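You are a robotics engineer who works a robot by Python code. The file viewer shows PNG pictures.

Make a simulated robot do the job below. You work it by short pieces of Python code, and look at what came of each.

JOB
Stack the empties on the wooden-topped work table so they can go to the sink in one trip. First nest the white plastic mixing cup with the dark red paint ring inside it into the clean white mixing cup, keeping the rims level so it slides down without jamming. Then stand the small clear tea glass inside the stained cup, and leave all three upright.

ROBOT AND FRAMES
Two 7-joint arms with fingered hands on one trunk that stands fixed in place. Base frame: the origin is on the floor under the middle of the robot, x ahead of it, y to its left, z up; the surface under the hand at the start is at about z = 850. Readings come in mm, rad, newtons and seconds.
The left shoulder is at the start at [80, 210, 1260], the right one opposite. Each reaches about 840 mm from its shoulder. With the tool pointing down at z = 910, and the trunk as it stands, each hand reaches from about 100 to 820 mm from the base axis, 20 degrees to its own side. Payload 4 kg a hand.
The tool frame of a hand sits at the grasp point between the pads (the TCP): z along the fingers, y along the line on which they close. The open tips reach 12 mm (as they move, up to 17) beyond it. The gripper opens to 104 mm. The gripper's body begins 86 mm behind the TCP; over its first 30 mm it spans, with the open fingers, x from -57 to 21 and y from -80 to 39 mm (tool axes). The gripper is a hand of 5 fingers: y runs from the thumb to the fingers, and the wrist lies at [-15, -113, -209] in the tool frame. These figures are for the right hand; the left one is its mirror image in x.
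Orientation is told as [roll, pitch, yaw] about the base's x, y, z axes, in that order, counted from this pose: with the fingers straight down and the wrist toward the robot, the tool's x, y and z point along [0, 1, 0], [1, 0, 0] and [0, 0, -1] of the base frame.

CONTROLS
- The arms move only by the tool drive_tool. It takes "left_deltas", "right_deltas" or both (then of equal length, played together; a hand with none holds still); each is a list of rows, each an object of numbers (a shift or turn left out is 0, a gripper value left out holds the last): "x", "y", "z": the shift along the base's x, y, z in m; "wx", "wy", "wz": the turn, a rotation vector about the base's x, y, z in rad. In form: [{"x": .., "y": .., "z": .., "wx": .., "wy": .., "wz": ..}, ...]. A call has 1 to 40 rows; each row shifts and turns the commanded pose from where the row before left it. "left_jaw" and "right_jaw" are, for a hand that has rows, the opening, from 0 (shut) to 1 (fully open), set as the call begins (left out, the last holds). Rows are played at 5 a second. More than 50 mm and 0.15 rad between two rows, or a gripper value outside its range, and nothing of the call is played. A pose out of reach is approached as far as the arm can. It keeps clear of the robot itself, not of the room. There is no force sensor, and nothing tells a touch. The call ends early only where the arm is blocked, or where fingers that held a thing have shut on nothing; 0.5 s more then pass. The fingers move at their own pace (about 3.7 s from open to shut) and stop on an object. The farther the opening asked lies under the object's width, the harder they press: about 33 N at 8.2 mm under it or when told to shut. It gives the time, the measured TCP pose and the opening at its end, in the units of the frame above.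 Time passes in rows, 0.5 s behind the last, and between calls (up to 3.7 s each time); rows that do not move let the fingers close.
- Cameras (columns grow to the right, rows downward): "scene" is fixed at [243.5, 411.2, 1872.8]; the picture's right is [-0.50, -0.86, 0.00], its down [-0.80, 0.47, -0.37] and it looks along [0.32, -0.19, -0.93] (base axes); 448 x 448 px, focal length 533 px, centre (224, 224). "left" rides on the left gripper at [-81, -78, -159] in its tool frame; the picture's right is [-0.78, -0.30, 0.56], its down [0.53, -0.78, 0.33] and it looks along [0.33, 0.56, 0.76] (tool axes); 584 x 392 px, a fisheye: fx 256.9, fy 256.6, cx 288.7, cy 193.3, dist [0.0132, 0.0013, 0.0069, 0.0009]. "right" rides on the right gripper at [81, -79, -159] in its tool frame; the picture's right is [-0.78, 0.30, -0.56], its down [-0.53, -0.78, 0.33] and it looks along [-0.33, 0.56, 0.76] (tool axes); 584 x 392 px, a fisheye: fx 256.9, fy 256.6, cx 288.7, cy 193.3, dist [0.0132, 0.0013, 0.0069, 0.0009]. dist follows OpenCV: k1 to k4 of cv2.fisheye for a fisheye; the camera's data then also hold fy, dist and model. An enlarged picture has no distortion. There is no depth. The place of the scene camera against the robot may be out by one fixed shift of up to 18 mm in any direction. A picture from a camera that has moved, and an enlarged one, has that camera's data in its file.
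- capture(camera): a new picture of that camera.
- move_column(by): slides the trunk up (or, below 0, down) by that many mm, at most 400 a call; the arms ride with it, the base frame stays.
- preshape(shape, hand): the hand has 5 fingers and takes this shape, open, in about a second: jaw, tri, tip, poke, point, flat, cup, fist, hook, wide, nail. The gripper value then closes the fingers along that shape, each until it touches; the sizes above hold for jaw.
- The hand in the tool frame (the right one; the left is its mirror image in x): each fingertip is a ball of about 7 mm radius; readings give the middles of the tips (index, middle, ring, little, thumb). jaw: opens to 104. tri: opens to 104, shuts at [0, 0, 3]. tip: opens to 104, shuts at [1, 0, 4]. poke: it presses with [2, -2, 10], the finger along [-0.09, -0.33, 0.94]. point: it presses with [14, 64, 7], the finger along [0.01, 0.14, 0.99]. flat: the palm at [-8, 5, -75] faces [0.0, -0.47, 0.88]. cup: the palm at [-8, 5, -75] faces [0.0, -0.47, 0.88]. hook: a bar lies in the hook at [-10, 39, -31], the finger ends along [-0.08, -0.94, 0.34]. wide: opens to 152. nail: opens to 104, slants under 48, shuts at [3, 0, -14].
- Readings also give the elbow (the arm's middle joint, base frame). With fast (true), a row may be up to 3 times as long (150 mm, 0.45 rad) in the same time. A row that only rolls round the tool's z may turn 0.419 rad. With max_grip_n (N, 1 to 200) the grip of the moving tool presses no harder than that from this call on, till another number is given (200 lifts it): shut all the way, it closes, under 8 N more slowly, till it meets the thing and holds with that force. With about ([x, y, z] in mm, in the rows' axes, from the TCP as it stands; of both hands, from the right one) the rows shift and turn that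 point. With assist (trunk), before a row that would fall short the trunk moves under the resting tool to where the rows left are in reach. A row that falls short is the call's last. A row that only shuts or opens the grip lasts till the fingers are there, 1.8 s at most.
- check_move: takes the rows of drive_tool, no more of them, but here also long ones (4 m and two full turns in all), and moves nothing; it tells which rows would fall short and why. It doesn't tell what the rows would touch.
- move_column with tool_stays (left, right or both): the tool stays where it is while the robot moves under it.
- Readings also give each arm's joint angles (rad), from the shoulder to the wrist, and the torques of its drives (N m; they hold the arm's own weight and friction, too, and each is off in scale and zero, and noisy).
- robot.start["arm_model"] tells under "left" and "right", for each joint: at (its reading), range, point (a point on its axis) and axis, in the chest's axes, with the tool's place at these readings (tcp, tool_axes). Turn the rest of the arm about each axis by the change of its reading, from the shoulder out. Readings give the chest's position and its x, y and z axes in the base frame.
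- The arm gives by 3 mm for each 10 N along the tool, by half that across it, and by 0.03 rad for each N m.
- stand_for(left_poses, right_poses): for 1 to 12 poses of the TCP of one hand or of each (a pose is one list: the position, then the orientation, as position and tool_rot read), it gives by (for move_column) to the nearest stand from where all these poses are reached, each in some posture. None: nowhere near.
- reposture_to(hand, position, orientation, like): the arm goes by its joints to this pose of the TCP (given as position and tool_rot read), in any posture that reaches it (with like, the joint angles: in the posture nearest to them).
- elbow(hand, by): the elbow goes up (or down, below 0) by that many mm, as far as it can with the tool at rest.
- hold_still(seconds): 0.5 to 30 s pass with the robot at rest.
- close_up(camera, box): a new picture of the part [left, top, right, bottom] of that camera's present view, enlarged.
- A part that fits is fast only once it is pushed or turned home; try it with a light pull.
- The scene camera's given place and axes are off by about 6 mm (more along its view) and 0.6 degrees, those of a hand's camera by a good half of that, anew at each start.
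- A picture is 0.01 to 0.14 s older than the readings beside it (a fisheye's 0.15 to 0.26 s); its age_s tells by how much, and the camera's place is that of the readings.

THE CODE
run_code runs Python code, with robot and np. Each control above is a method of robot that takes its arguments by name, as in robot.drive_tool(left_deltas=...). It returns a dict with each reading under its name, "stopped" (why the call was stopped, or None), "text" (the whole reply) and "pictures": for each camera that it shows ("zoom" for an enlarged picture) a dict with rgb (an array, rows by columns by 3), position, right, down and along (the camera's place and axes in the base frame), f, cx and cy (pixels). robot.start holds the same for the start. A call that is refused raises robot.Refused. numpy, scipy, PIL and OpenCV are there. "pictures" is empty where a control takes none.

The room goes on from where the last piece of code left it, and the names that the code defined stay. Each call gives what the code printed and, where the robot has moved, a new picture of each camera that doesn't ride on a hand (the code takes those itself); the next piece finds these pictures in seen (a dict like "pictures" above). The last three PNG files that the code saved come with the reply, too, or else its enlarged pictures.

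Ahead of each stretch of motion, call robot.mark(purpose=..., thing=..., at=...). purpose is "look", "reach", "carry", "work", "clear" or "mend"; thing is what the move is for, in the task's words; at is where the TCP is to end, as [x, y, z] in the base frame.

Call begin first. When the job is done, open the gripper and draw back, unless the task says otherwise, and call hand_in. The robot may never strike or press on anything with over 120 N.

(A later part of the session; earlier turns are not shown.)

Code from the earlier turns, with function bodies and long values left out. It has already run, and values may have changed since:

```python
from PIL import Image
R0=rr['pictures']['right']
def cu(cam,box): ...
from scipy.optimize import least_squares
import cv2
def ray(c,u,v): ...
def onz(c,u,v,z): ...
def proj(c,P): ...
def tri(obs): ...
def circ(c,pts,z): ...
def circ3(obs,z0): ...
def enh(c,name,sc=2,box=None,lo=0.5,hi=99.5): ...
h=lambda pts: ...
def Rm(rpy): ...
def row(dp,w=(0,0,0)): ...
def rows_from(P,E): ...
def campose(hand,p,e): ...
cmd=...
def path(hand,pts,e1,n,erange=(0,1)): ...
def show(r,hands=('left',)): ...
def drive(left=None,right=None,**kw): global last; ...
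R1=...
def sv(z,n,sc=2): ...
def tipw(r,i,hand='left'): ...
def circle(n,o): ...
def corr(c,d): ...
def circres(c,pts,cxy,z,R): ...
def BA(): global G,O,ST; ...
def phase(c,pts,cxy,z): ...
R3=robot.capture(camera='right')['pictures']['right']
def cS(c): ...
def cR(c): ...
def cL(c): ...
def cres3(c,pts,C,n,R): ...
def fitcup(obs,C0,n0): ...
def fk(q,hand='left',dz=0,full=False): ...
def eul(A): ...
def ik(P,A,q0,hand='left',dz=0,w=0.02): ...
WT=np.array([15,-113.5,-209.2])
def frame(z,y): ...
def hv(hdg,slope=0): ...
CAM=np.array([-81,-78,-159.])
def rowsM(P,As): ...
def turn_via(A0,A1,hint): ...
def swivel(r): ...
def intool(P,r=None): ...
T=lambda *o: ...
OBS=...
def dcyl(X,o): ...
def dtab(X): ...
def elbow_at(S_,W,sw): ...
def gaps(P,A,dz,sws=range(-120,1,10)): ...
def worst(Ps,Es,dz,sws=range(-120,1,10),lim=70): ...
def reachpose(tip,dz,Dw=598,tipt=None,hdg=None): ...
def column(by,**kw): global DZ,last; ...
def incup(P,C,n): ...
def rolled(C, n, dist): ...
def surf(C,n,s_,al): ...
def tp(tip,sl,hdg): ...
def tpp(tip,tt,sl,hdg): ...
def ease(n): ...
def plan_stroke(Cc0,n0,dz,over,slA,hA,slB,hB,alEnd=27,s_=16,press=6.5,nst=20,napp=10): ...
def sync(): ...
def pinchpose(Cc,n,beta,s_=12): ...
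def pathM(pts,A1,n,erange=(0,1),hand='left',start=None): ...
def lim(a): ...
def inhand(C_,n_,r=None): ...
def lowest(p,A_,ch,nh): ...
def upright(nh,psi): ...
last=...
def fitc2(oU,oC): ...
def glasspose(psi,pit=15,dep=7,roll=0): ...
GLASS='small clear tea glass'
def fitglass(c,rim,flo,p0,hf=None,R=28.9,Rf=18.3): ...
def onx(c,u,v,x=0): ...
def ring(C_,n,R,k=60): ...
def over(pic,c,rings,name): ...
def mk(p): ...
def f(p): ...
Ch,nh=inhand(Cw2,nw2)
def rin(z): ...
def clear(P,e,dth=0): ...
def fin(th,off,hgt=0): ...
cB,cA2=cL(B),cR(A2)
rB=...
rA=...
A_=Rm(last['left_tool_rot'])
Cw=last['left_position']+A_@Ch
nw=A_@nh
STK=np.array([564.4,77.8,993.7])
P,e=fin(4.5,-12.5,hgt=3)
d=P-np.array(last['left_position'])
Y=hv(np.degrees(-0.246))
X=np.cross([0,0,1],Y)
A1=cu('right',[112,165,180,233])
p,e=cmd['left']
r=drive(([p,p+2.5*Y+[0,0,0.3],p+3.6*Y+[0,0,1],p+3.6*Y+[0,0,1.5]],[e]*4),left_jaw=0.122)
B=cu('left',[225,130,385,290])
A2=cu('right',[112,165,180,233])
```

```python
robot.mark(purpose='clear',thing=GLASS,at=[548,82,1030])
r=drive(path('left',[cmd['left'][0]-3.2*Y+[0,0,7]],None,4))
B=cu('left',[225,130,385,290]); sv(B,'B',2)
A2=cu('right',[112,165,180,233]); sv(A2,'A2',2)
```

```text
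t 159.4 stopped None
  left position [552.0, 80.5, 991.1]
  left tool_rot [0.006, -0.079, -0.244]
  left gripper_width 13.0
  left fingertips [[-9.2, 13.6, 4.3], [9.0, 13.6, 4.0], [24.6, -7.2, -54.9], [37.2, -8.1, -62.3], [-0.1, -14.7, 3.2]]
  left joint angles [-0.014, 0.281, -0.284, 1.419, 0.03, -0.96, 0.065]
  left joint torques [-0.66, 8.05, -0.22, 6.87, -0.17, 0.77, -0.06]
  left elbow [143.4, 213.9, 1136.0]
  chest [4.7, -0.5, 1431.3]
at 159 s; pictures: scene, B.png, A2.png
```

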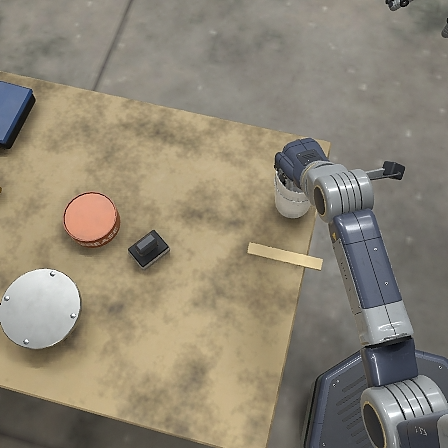

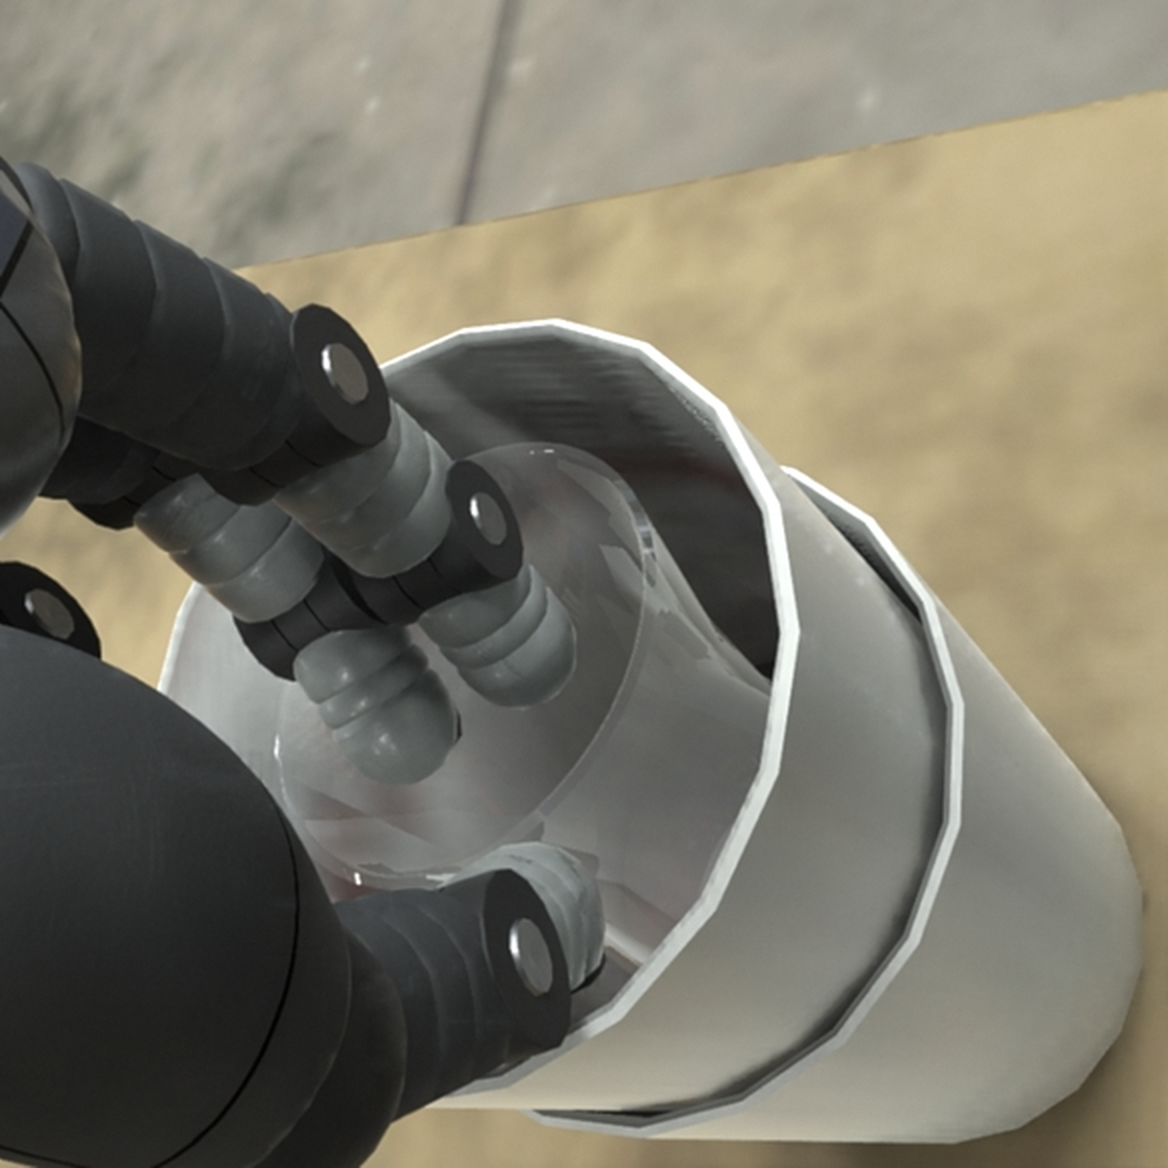

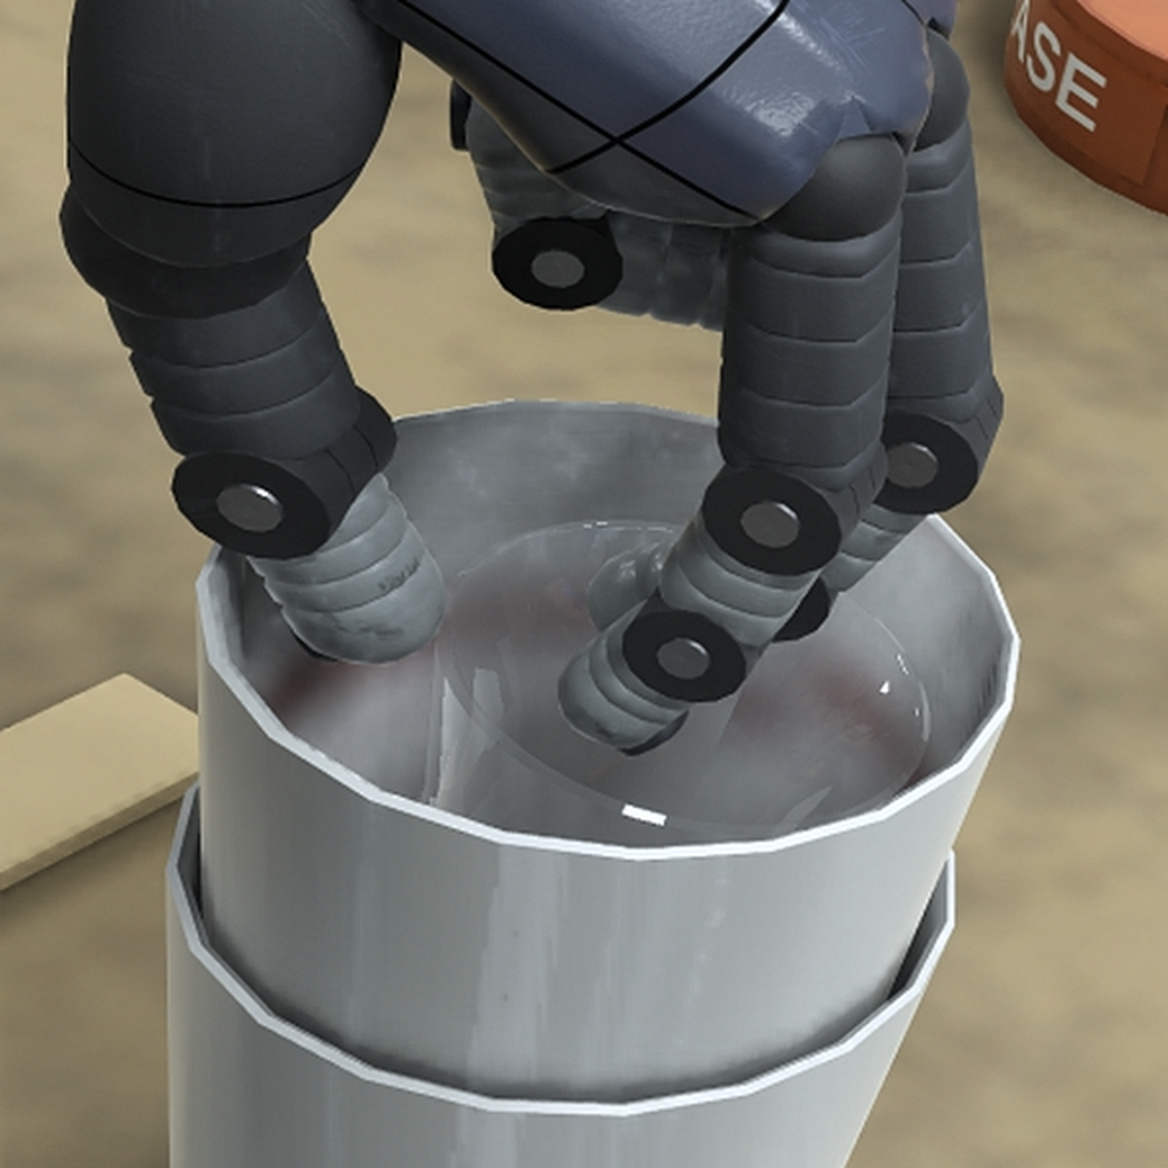

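```python
p,e=cmd['left']
pe=p+[-15,15,70]
robot.mark(purpose='clear',thing=GLASS,at=[float(x) for x in pe.round()])
Z=np.array([0,0,1.])
Ps=[p,p-0.5*Y+1.5*Z,p-1*Y+3*Z,p-1.4*Y+4.7*Z,p-1.8*Y+7*Z,p-2*Y+11*Z,p-2*Y+18*Z,p+[-3,1.5,29],p+[-6,4.5,43],p+[-10,9,56],p+[-13.5,13,66],pe]
r=drive((Ps,[e]*len(Ps)))
B=cu('left',[250,150,410,310]); sv(B,'B',2)
A2=cu('right',[105,170,205,270]); sv(A2,'A2',2)
C=cu('scene',[258,140,338,220]); sv(C,'C',2)
```

```text
t 161.8 stopped None
  left position [538.0, 96.8, 1062.1]
  left tool_rot [0.006, -0.079, -0.244]
  left gripper_width 12.6
  left fingertips [[-9.2, 13.6, 4.3], [9.0, 13.6, 4.0], [24.6, -7.2, -54.9], [37.2, -8.1, -62.3], [-0.3, -14.4, 2.9]]
  left joint angles [0.014, 0.295, -0.265, 1.646, 0.059, -1.201, 0.023]
  left joint torques [-0.04, 7.91, 0.11, 6.2, -0.09, 0.83, 0.01]
  left elbow [150.8, 215.4, 1138.2]
  chest [4.7, -0.4, 1431.3]
at 162 s; pictures: scene, B.png, A2.png, C.png
```

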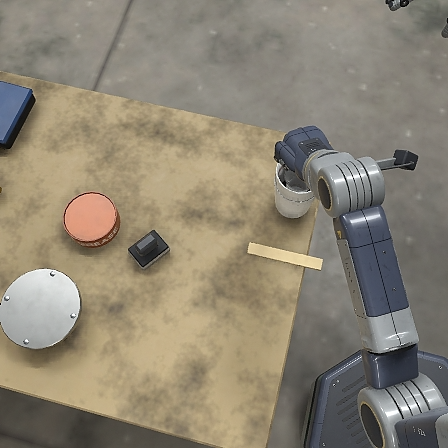

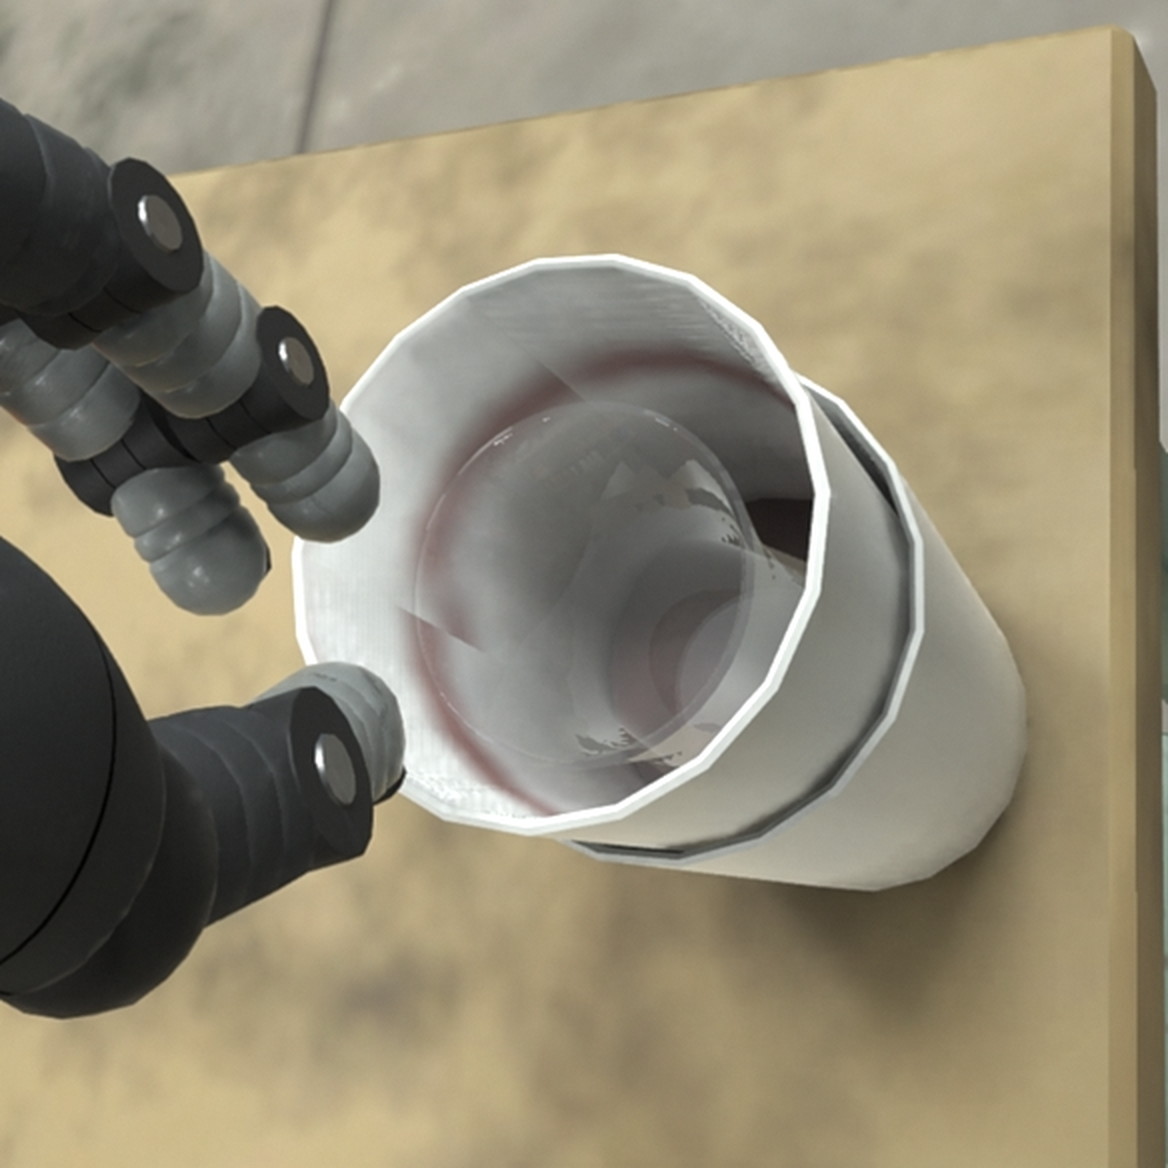

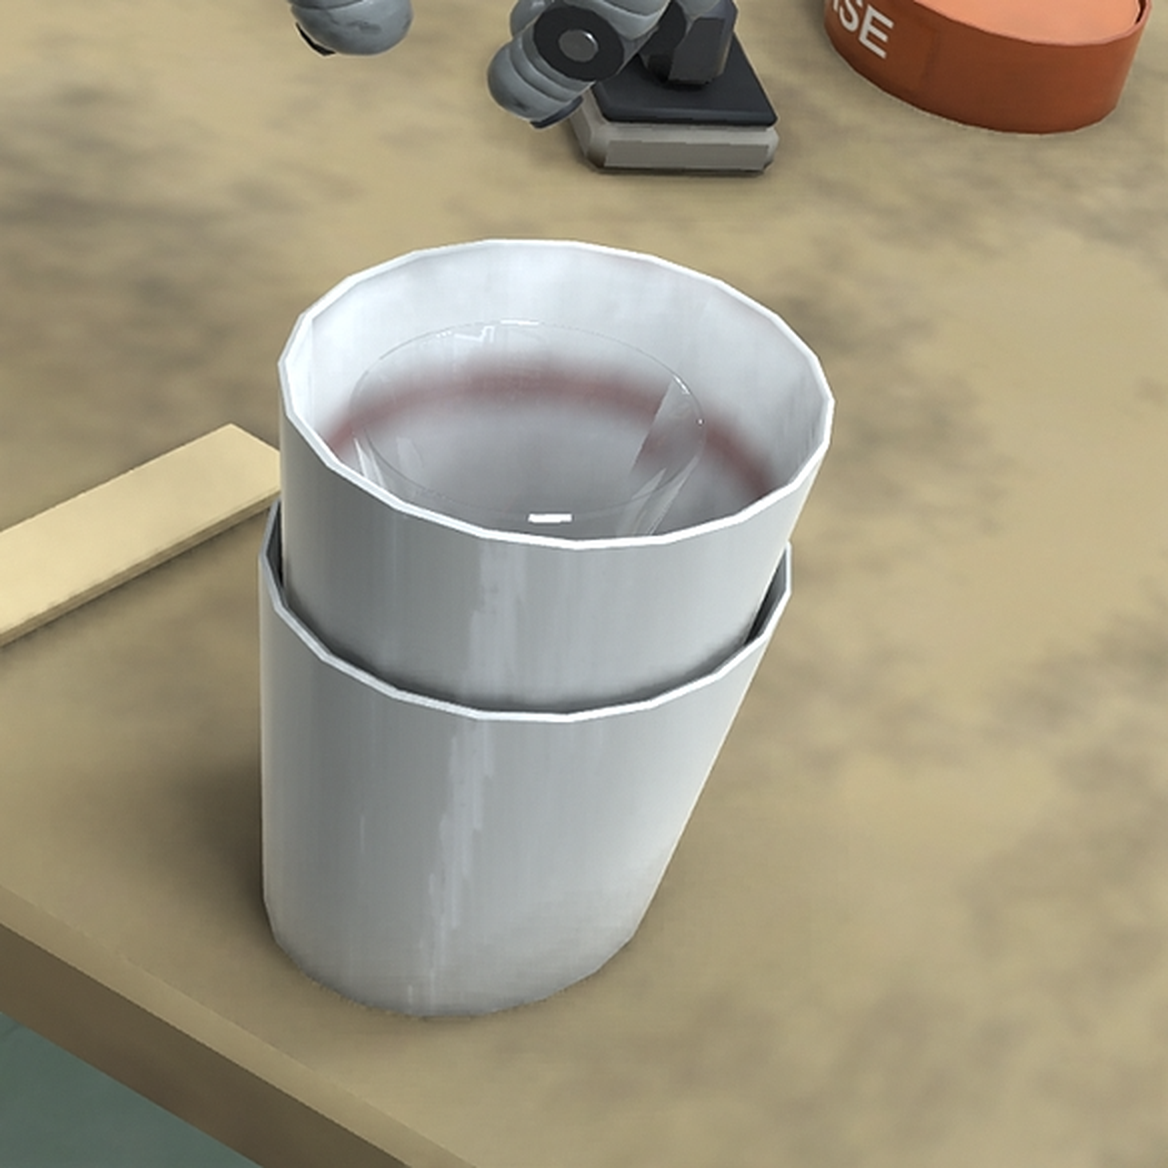

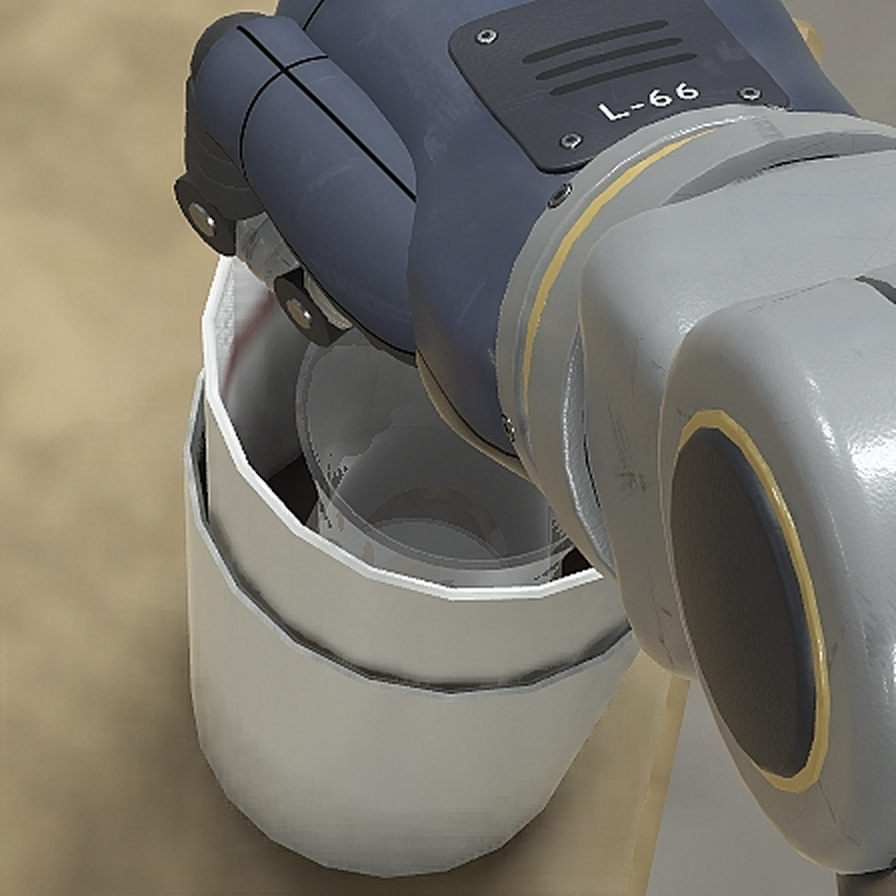

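```python
cB,cA2=cL(B),cR(A2)
def fit2(obs,p0,R0):
    def f(p):
        C_,n=mk(p);return np.concatenate([cres3(c,h(pts),C_,n,p[5]) for c,pts in obs])
    o=least_squares(f,[*p0,0,0,R0],x_scale=[1,1,1,.02,.02,1]);C_,n=mk(o.x);return C_.round(1),n.round(3),round(float(np.degrees(np.arccos(n[2]))),1),round(o.x[5],1),round(o.fun.std(),2)
gB=[(416,600),(432,515),(480,446),(545,410),(610,401),(680,424),(735,487),(753,560),(742,645),(700,715),(640,757),(570,770),(480,738),(432,680)]
gA=[(351,410),(375,362),(440,329),(520,320),(600,333),(670,372),(705,430),(685,478),(620,513),(550,522),(440,500),(372,456)]
print('glass',fit2([(cB,gB),(cA2,gA)],[560,78,982],28.8))
uB=[(292,570),(338,407),(395,337),(462,286),(538,258),(617,254),(692,273),(760,322),(808,397),(831,495),(820,595),(780,688),(712,768),(622,818),(530,836),(443,820),(298,645)]
uA=[(277,364),(298,315),(345,277),(410,252),(488,240),(570,240),(650,253),(725,279),(787,318),(822,362),(834,405),(820,455),(745,522),(668,544),(578,549),(485,539),(395,511),(325,466),(287,417)]
print('upper',fit2([(cB,uB),(cA2,uA)],[564,78,994],44.8))
lB=[(843,402),(890,460),(921,540),(923,630),(895,715),(840,790),(765,845),(683,865),(605,860)]
lA=[(259,560),(272,605),(325,663),(392,699),(475,720),(560,723),(640,714),(712,688),(763,645),(790,590)]
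print('lower',fit2([(cB,lB),(cA2,lA)],[564,78,951],44.8))
print(OBS); print(WT,CAM)
```

```text
glass (array([560.8,  83. , 980.7]), array([-0.009,  0.019,  1.   ]), 1.2, np.float64(29.1), np.float64(0.32))
upper (array([565.5,  80.6, 991.8]), array([-0.02 ,  0.011,  1.   ]), 1.3, np.float64(45.4), np.float64(0.22))
lower (array([566.4,  79.6, 947. ]), array([0.022, 0.017, 1.   ]), 1.6, np.float64(45.2), np.float64(0.14))
{'glass': (297.5, 351.8, 29, 936), 'clean': (np.float64(564.2186559853376), np.float64(78.3943395496658), 45, 994), 'block': (620, 382, 30, 915), 'tin': (731, 452, 56, 892), 'disc': (600, 600, 80, 915)}
[  15.  -113.5 -209.2] [ -81.  -78. -159.]
at 162 s; pictures: none, as the robot has not moved
```

```python
s0=robot.start['pictures']['scene']; s=robot.capture(camera='scene')['pictures']['scene']
box=(50,130,210,290)
im=Image.new('RGB',(1600,800))
for i,q in enumerate((s0,s)): im.paste(Image.fromarray(q['rgb']).crop(box).resize((800,800),Image.BICUBIC),(800*i,0))
im.save('cmp.png')
im=Image.new('RGB',(1792,896))
for i,q in enumerate((s0,s)): im.paste(Image.fromarray(q['rgb']).resize((896,896),Image.BICUBIC),(896*i,0))
im.save('cmp2.png')
print(list(robot.start['pictures']))
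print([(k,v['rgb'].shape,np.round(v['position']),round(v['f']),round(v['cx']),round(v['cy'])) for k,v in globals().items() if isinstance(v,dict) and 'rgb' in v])
import os; print(sorted(os.listdir('.')))
```

```text
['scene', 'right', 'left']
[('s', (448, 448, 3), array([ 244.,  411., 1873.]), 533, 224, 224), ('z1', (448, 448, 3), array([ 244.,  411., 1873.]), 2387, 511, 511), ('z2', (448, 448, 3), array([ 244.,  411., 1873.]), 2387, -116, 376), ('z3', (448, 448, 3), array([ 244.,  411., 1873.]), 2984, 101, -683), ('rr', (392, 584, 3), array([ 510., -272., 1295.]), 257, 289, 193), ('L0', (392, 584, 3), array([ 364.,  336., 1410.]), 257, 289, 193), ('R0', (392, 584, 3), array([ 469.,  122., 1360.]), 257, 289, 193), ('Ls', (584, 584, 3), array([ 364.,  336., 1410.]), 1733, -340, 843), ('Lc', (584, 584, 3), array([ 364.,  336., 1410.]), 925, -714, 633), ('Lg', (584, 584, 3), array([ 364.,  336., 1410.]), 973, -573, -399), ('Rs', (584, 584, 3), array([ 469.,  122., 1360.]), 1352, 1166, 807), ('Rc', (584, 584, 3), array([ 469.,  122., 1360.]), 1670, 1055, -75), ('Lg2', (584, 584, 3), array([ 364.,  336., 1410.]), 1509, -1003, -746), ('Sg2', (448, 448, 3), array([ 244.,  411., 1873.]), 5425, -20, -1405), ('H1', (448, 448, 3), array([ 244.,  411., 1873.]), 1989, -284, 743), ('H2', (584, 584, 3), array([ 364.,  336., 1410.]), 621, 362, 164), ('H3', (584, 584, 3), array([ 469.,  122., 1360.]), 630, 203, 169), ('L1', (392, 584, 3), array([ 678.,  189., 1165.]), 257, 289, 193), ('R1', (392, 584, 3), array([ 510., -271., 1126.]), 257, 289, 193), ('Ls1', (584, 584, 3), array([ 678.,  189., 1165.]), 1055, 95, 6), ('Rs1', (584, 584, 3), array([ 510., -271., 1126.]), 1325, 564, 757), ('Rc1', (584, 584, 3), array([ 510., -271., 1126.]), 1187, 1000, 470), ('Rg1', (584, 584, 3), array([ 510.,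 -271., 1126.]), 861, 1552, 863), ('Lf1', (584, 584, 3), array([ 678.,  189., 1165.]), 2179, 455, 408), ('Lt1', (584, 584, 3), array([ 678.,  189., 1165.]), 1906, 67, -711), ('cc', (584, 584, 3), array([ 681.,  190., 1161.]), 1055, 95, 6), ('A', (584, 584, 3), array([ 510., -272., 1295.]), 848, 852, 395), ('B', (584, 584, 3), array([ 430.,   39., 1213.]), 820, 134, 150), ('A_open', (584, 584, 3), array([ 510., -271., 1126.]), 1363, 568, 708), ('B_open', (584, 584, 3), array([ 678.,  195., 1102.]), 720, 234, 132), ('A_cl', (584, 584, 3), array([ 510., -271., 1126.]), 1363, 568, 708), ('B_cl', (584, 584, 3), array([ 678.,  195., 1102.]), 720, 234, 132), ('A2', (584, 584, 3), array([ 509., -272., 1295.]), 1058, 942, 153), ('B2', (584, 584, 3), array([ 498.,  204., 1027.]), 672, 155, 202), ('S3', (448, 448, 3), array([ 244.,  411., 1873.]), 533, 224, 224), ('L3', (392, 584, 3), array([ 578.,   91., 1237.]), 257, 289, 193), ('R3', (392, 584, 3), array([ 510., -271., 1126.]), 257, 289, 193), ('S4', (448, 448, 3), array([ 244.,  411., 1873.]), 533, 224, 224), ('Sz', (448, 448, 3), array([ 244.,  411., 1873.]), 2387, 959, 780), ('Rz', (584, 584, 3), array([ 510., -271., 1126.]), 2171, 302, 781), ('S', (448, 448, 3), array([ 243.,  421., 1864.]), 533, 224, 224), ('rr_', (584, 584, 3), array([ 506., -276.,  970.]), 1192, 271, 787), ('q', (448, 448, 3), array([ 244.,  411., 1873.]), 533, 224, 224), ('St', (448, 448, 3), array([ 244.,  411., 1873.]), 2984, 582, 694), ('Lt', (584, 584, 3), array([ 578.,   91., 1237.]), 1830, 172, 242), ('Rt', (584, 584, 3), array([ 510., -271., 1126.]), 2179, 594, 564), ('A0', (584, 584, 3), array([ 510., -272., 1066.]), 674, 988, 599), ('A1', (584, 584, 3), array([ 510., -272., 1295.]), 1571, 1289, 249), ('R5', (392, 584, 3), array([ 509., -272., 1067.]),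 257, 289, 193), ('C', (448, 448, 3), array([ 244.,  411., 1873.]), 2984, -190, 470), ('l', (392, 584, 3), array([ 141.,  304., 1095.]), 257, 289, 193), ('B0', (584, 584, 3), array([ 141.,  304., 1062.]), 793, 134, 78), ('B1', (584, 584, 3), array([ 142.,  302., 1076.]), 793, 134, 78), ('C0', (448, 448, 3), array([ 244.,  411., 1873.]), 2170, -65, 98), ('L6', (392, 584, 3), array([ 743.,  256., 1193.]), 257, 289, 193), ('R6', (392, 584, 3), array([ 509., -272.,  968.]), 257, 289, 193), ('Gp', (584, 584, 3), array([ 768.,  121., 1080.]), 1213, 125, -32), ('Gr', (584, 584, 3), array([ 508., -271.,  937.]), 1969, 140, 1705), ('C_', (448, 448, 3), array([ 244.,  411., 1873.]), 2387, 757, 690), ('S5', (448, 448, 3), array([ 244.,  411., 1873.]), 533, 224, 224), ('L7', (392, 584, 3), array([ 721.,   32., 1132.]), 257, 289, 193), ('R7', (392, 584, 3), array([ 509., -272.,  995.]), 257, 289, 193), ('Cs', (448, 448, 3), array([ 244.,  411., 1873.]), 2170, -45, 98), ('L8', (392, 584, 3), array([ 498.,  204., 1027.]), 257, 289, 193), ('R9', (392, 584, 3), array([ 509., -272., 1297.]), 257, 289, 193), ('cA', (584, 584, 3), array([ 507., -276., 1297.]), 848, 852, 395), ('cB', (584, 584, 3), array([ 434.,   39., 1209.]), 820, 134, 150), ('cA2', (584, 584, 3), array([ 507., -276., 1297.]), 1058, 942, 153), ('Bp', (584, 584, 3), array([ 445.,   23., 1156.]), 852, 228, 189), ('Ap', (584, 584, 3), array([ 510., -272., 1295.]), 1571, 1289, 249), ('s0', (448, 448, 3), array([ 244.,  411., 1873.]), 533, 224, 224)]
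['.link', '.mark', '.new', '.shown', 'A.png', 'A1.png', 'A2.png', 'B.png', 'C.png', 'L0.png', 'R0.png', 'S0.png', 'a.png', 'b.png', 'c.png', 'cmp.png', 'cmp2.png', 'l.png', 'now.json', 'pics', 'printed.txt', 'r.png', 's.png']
at 162 s; pictures: cmp.png, cmp2.png
```

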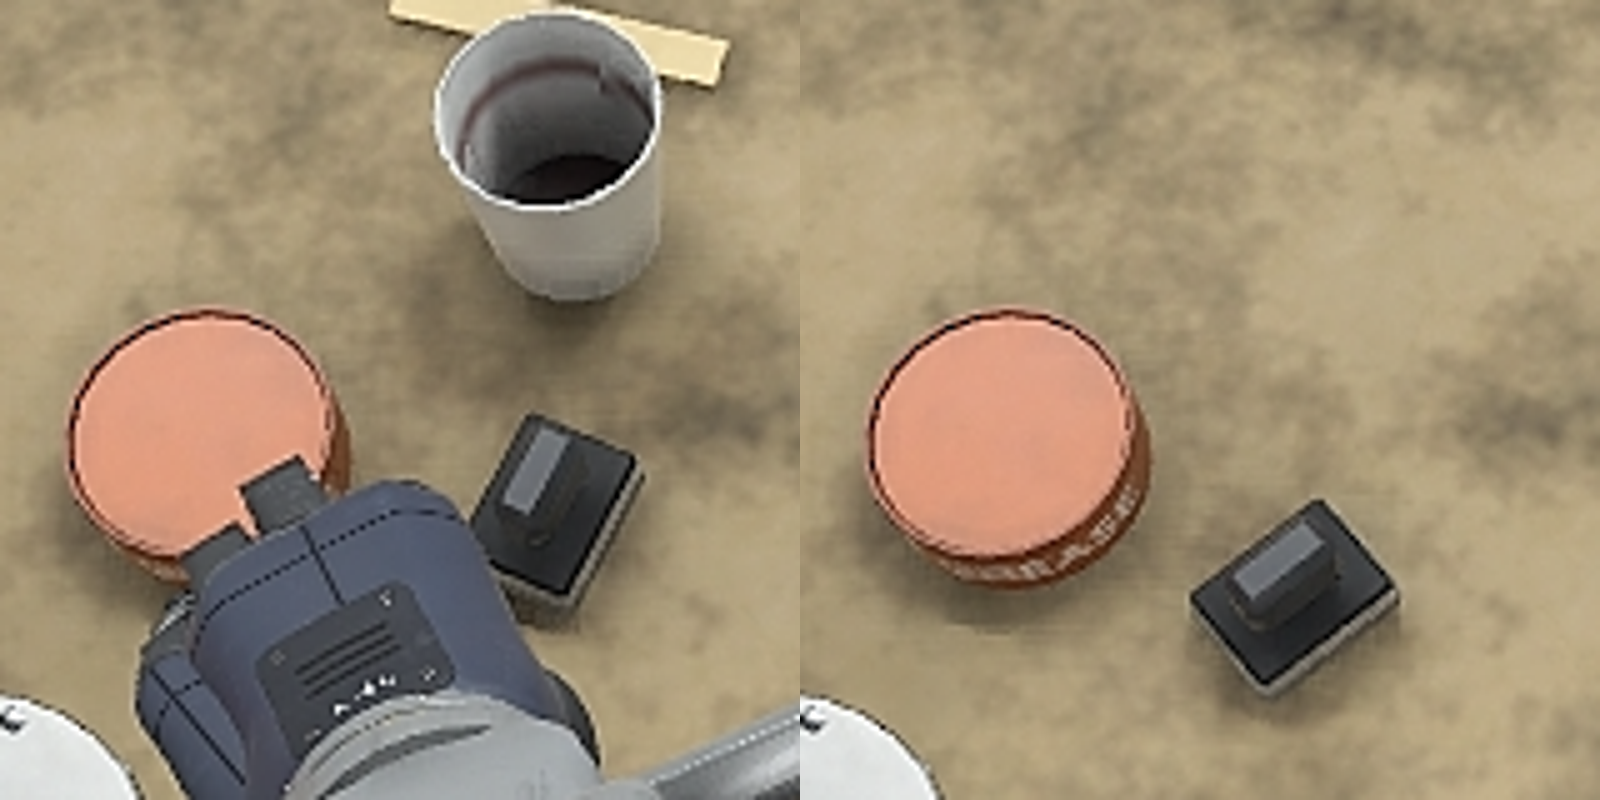

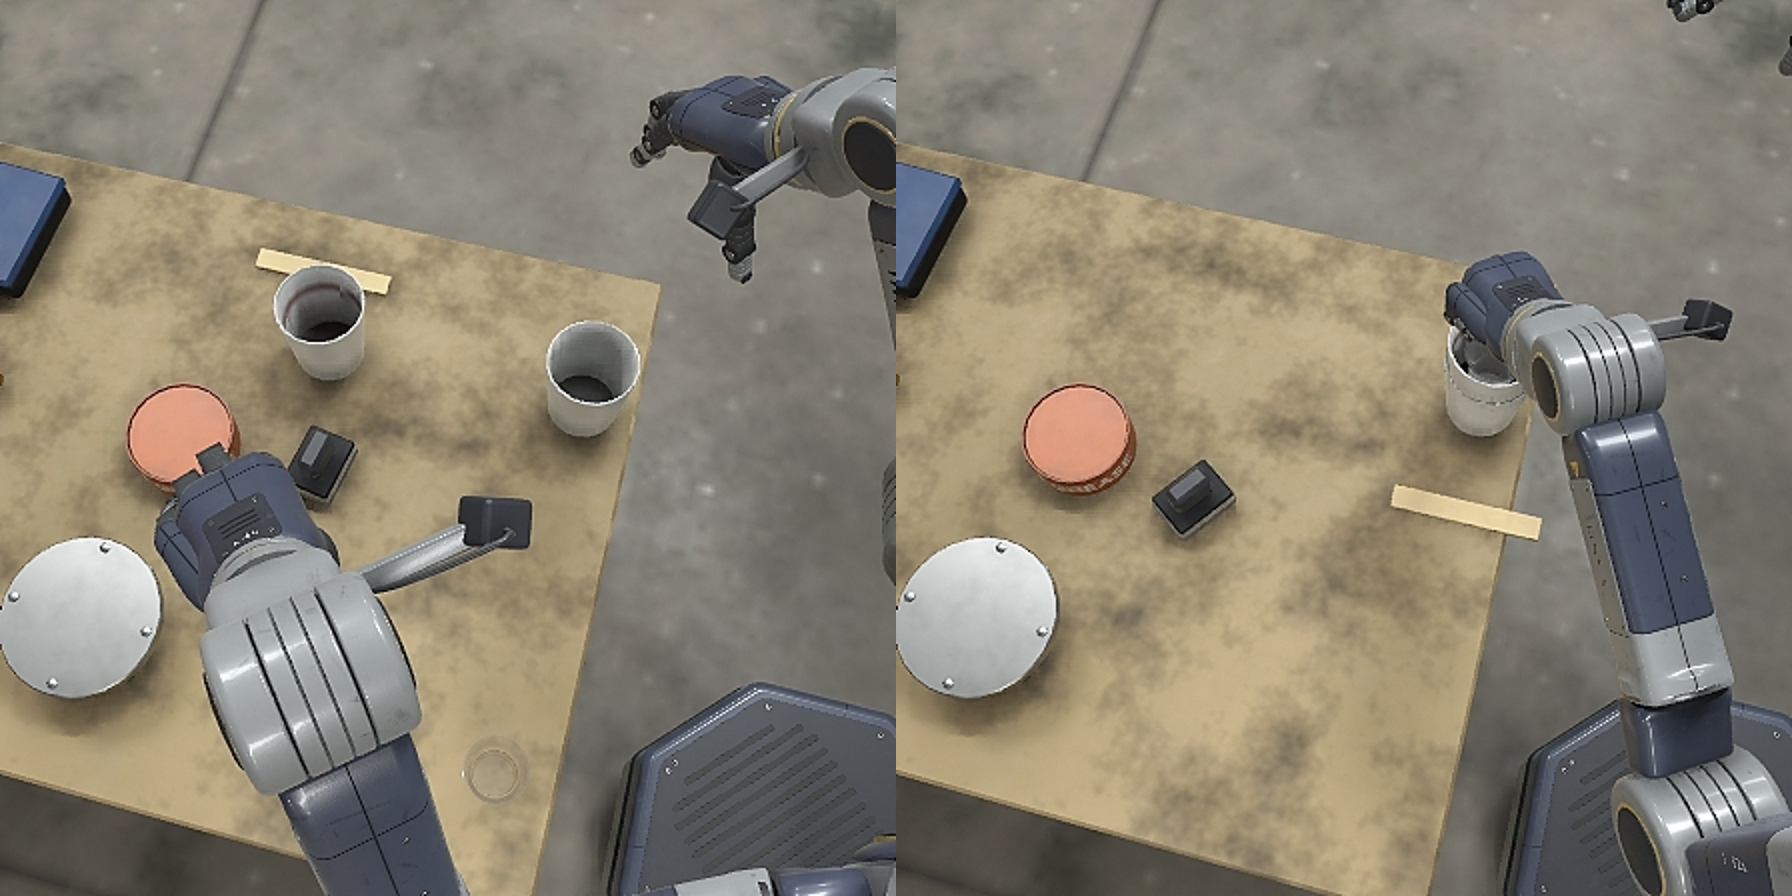

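```python
cs=cS(s)
def w5(u,v,z): return onz(cs,50+u/5,130+v/5,z)[:2]
for z in (866,872,878):
    a0=np.array([w5(*q,z) for q in [(535,411),(640,458),(570,599)]]);a1=np.array([w5(q[0]-800,q[1],z) for q in [(1321,496),(1397,585),(1265,687),(1188,600)]])
    c0=(a0[0]+a0[2])/2;c1=(a1[0]+a1[2])/2
    hd=lambda v:np.degrees(np.arctan2(v[1],v[0]))
    print(z,c0.round(1),c1.round(1),np.linalg.norm(c1-c0).round(1),hd(a0[1]-a0[2]).round(1),hd(a1[1]-a1[2]).round(1),hd(a0[0]-a0[1]).round(1),hd(a1[0]-a1[1]).round(1),hd(a0[0]-a0[2]).round(1),hd(a1[0]-a1[2]).round(1),np.linalg.norm(a1[1]-a1[2]).round(),np.linalg.norm(a1[0]-a1[1]).round())
def unwrap(pic,c,ctr=(731,452),R=55):
    th=np.radians(np.linspace(120,300,720));zz=np.linspace(895,848,190)
    P=np.array([[ctr[0]+R*np.cos(t),ctr[1]+R*np.sin(t),z] for z in zz for t in th]);uv=proj(c,P).astype(np.float32).reshape(len(zz),len(th),2)
    return cv2.remap(pic['rgb'],uv[...,0],uv[...,1],cv2.INTER_CUBIC)
rr=robot.capture(camera='right')['pictures']['right'];l=robot.capture(camera='left')['pictures']['left']
print(proj(cL(l),[[731,452,870],[622,382,870]]))
Image.fromarray(np.vstack([unwrap(R0,cR(R0)),unwrap(R1,cR(R1)),unwrap(R3,cR(R3)),unwrap(rr,cR(rr)),unwrap(s,cs)])).save('u.png')
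C=cu('scene',[110,210,190,290]);sv(C,'C',2)
```

```text
866 [644.2 344.7] [623.5 382. ] 42.7 -53.6 -80.3 34.1 9.8 -18.0 -43.0 65.0 50.0
872 [641.8 345.2] [621.3 382.3] 42.4 -53.6 -80.3 34.1 9.8 -18.0 -43.0 65.0 49.0
878 [639.4 345.6] [619.  382.5] 42.1 -53.6 -80.3 34.1 9.8 -18.0 -43.0 65.0 49.0
[[192.93061919 301.46720478]
 [225.30812944 330.23557581]]
at 162 s; pictures: u.png, C.png
```

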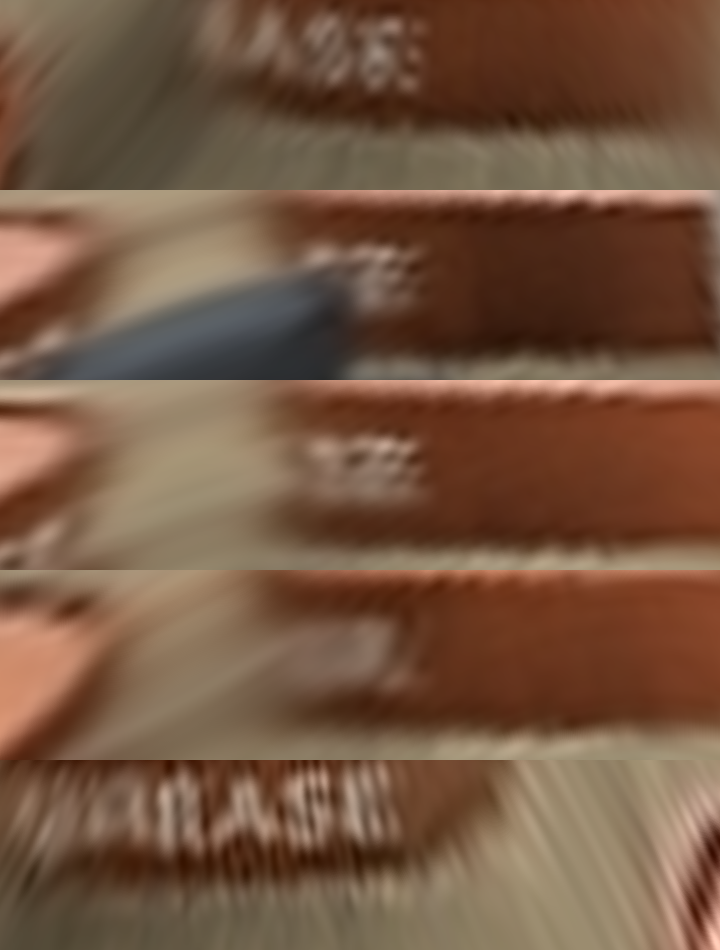

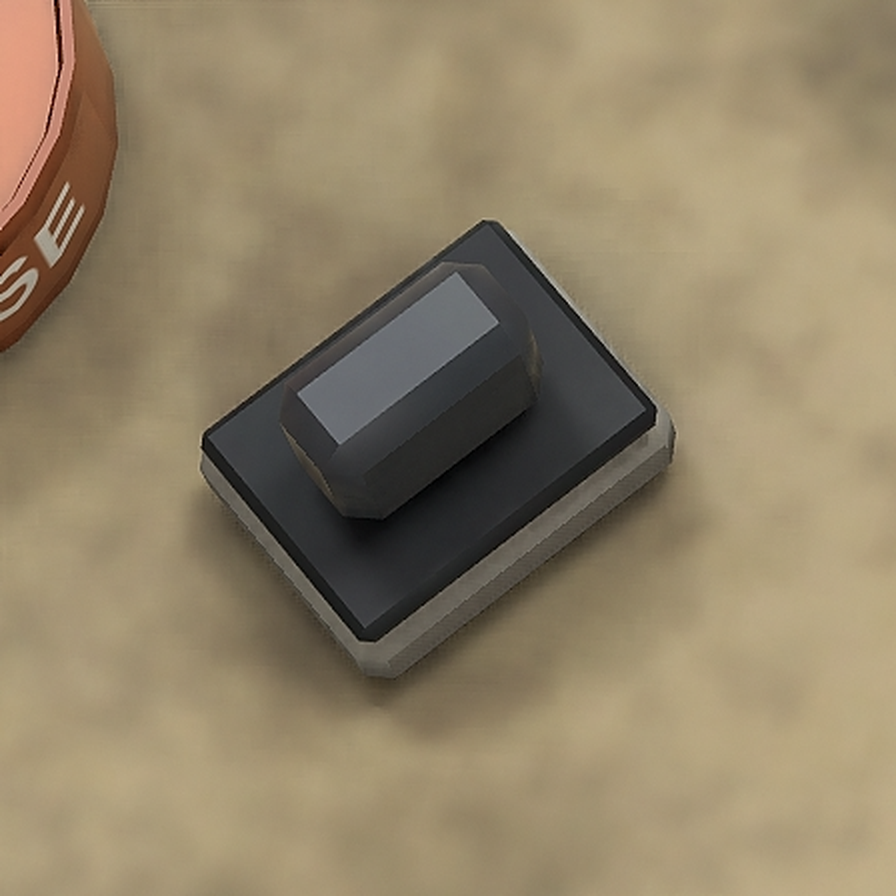

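```python
OBS.pop('glass',None)
eP=np.array([0,-0.09,0.]); OFF=np.array([-63,14,0.])
tp=lambda x,y,z=855:np.array([x,y,z],float)+OFF
poses=[tp(475,156),tp(560,240),tp(720,250),tp(843,236),tp(598,440,862),tp(608,380,862)]
print(robot.stand_for(left_poses=[[*map(float,p),*map(float,eP)] for p in poses])['text'])
for dz in (-40,-60,-80): print(dz,worst(poses,[eP]*len(poses),dz,lim=110),[round(np.linalg.norm(p+Rm(eP)@WT-[80,210,1261+dz])) for p in poses])
B=cu('left',[290,250,430,390]); sv(B,'B',2)
C=cu('scene',[240,215,330,305]);sv(C,'C',2)
```

```text
by: None
-40 {'elbow-table': (54, 4), 'arm-clean': (101, 3), 'arm-table': (71, 4), 'wrist-block': (107, 3), 'cam-clean': (31, 2), 'hand-block': (38, 2), 'hand-tin': (101, 3), 'hand-disc': (48, 4), 'hand-table': (55, 3)} [262, 336, 481, 595, 444, 420]
-60 {'elbow-table': (36, 4), 'arm-clean': (94, 3), 'arm-table': (54, 4), 'wrist-block': (107, 3), 'cam-clean': (31, 2), 'hand-block': (38, 2), 'hand-tin': (101, 3), 'hand-disc': (48, 4), 'hand-table': (55, 3)} [250, 327, 474, 590, 437, 413]
-80 {'elbow-table': (19, 4), 'arm-clean': (89, 3), 'arm-table': (38, 4), 'wrist-block': (107, 3), 'cam-clean': (31, 2), 'hand-block': (38, 2), 'hand-tin': (101, 3), 'hand-disc': (48, 4), 'hand-table': (55, 3)} [239, 318, 468, 585, 431, 406]
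at 162 s; pictures: scene, B.png, C.png
```

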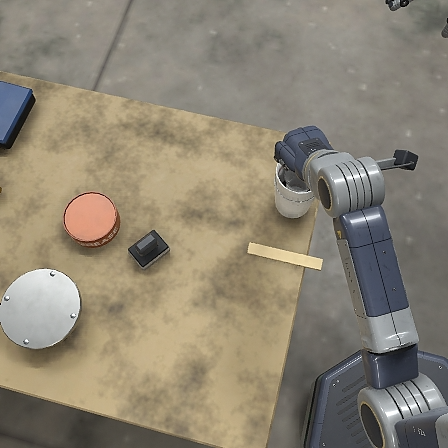

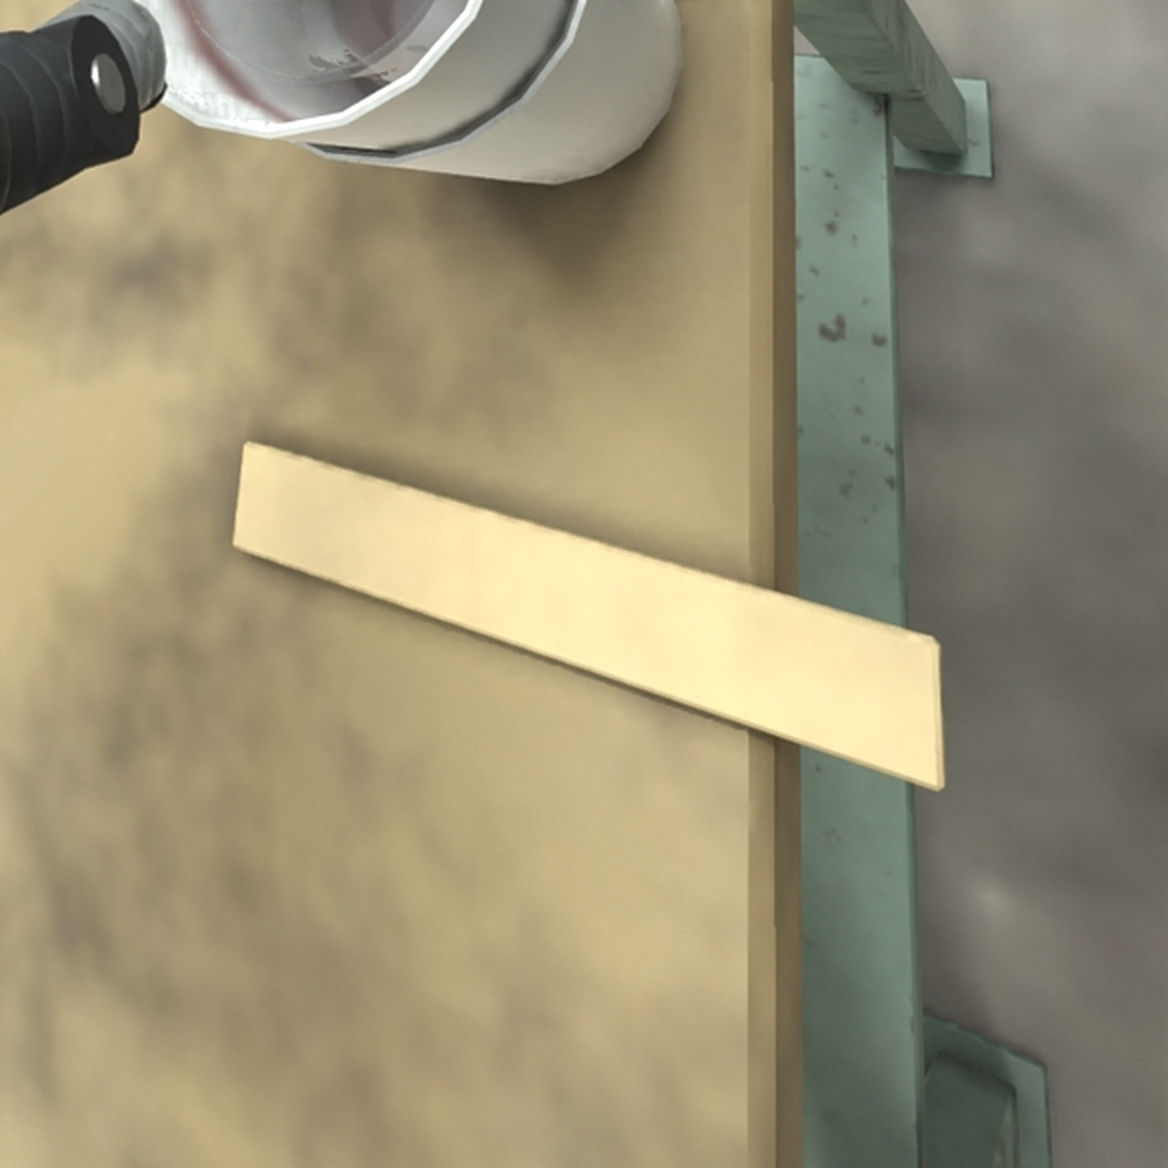

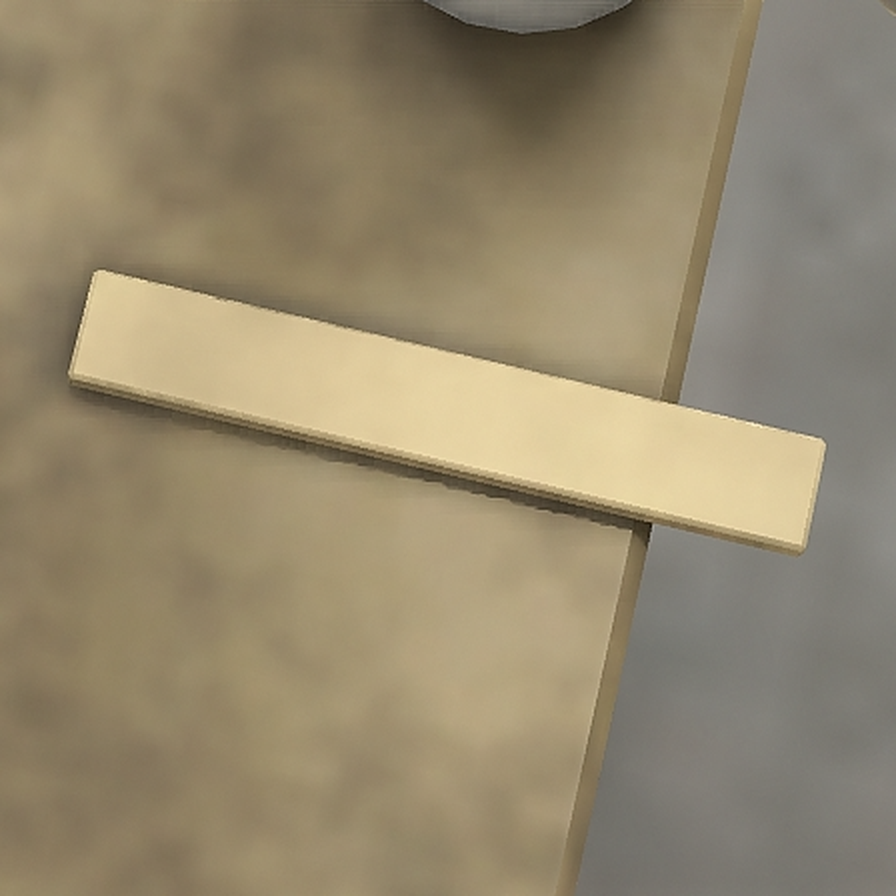

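```python
def sf(ps,e=eP,up=0):
    r=robot.stand_for(left_poses=[[float(p[0]),float(p[1]),float(p[2]+up),*map(float,e)] for p in ps]);return r.get('by')
for p in poses+[tp(828,222)]:
    print(p-OFF,'max DZ',sf([p]),[ (170-up,sf([p],up=up)) for up in (110,150,190,230,250)])
cB=cL(B);Q=np.array([onz(cB,u/2,v/2,856) for u,v in [(245,441),(233,546),(944,790),(939,638)]]);print(Q.round(1),Q.mean(0))
cC=cS(C);Q=np.array([onz(cC,u/2,v/2,856) for u,v in [(95,268),(68,378),(805,549),(827,438)]]);print(Q.round(1),Q.mean(0))
print([j['range'] for j in robot.start['arm_model']['left']['joints']] if 'joints' in robot.start['arm_model']['left'] else robot.start['arm_model']['left'])
```

```text
[475. 156. 855.] max DZ 0.0 [(60, 0.0), (20, 0.0), (-20, 0.0), (-60, 0.0), (-80, 0.0)]
[560. 240. 855.] max DZ 0.0 [(60, 0.0), (20, 0.0), (-20, 0.0), (-60, 0.0), (-80, 0.0)]
[720. 250. 855.] max DZ -200.0 [(60, -100.0), (20, -100.0), (-20, -100.0), (-60, 0.0), (-80, 0.0)]
[843. 236. 855.] max DZ None [(60, None), (20, None), (-20, None), (-60, None), (-80, None)]
[598. 440. 862.] max DZ -200.0 [(60, -100.0), (20, 0.0), (-20, 0.0), (-60, 0.0), (-80, 0.0)]
[608. 380. 862.] max DZ -100.0 [(60, 0.0), (20, 0.0), (-20, 0.0), (-60, 0.0), (-80, 0.0)]
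[828. 222. 855.] max DZ -300.0 [(60, -200.0), (20, -200.0), (-20, -200.0), (-60, -100.0), (-80, -100.0)]
[[533.9 202.8 856. ]
 [517.  219.4 856. ]
 [411.7 112.8 856. ]
 [428.7  95.6 856. ]] [472.8157424  157.67155095 856.        ]
[[535.9 200.9 856. ]
 [518.6 217.7 856. ]
 [414.4 110.8 856. ]
 [431.2  94.1 856. ]] [475.01848441 155.88147793 856.        ]
{'at': [1.12818, 1.41005, -0.4749, 1.61076, 1.15349, -2.01481, 0.11345], 'range': [[-1.8675, 1.8675], [-1.15192, 2.16421], [-2.56563, 2.56563], [0.03491, 2.56563], [-2.86234, 2.86234], [-2.00713, 2.00713], [-3.00197, 3.00197]], 'point': [[76.6, 207.4, 70.7], [76.8, 207.6, 0.7], [114.9, 287.9, -13.5], [194.4, 476.6, -64.1], [229.2, 448.8, 23.3], [321.9, 427.5, 203.7], [364.3, 427.6, 148.0]], 'axis': [[-0.0025, -0.0019, 1.0], [0.9036, -0.4284, 0.0015], [-0.4233, -0.8923, 0.1573], [0.7734, -0.4462, -0.4503], [-0.4547, 0.1045, -0.8845], [-0.0904, -0.9934, -0.0709], [-0.6049, -0.0018, 0.7963]], 'slides': [False, False, False, False, False, False, False], 'tcp': [436.2, 413.0, -5.1], 'tool_axes': [[0.0003, 1.0, 0.0025], [1.0, -0.0003, 0.0039], [0.0039, 0.0025, -1.0]]}
at 162 s; pictures: scene
```

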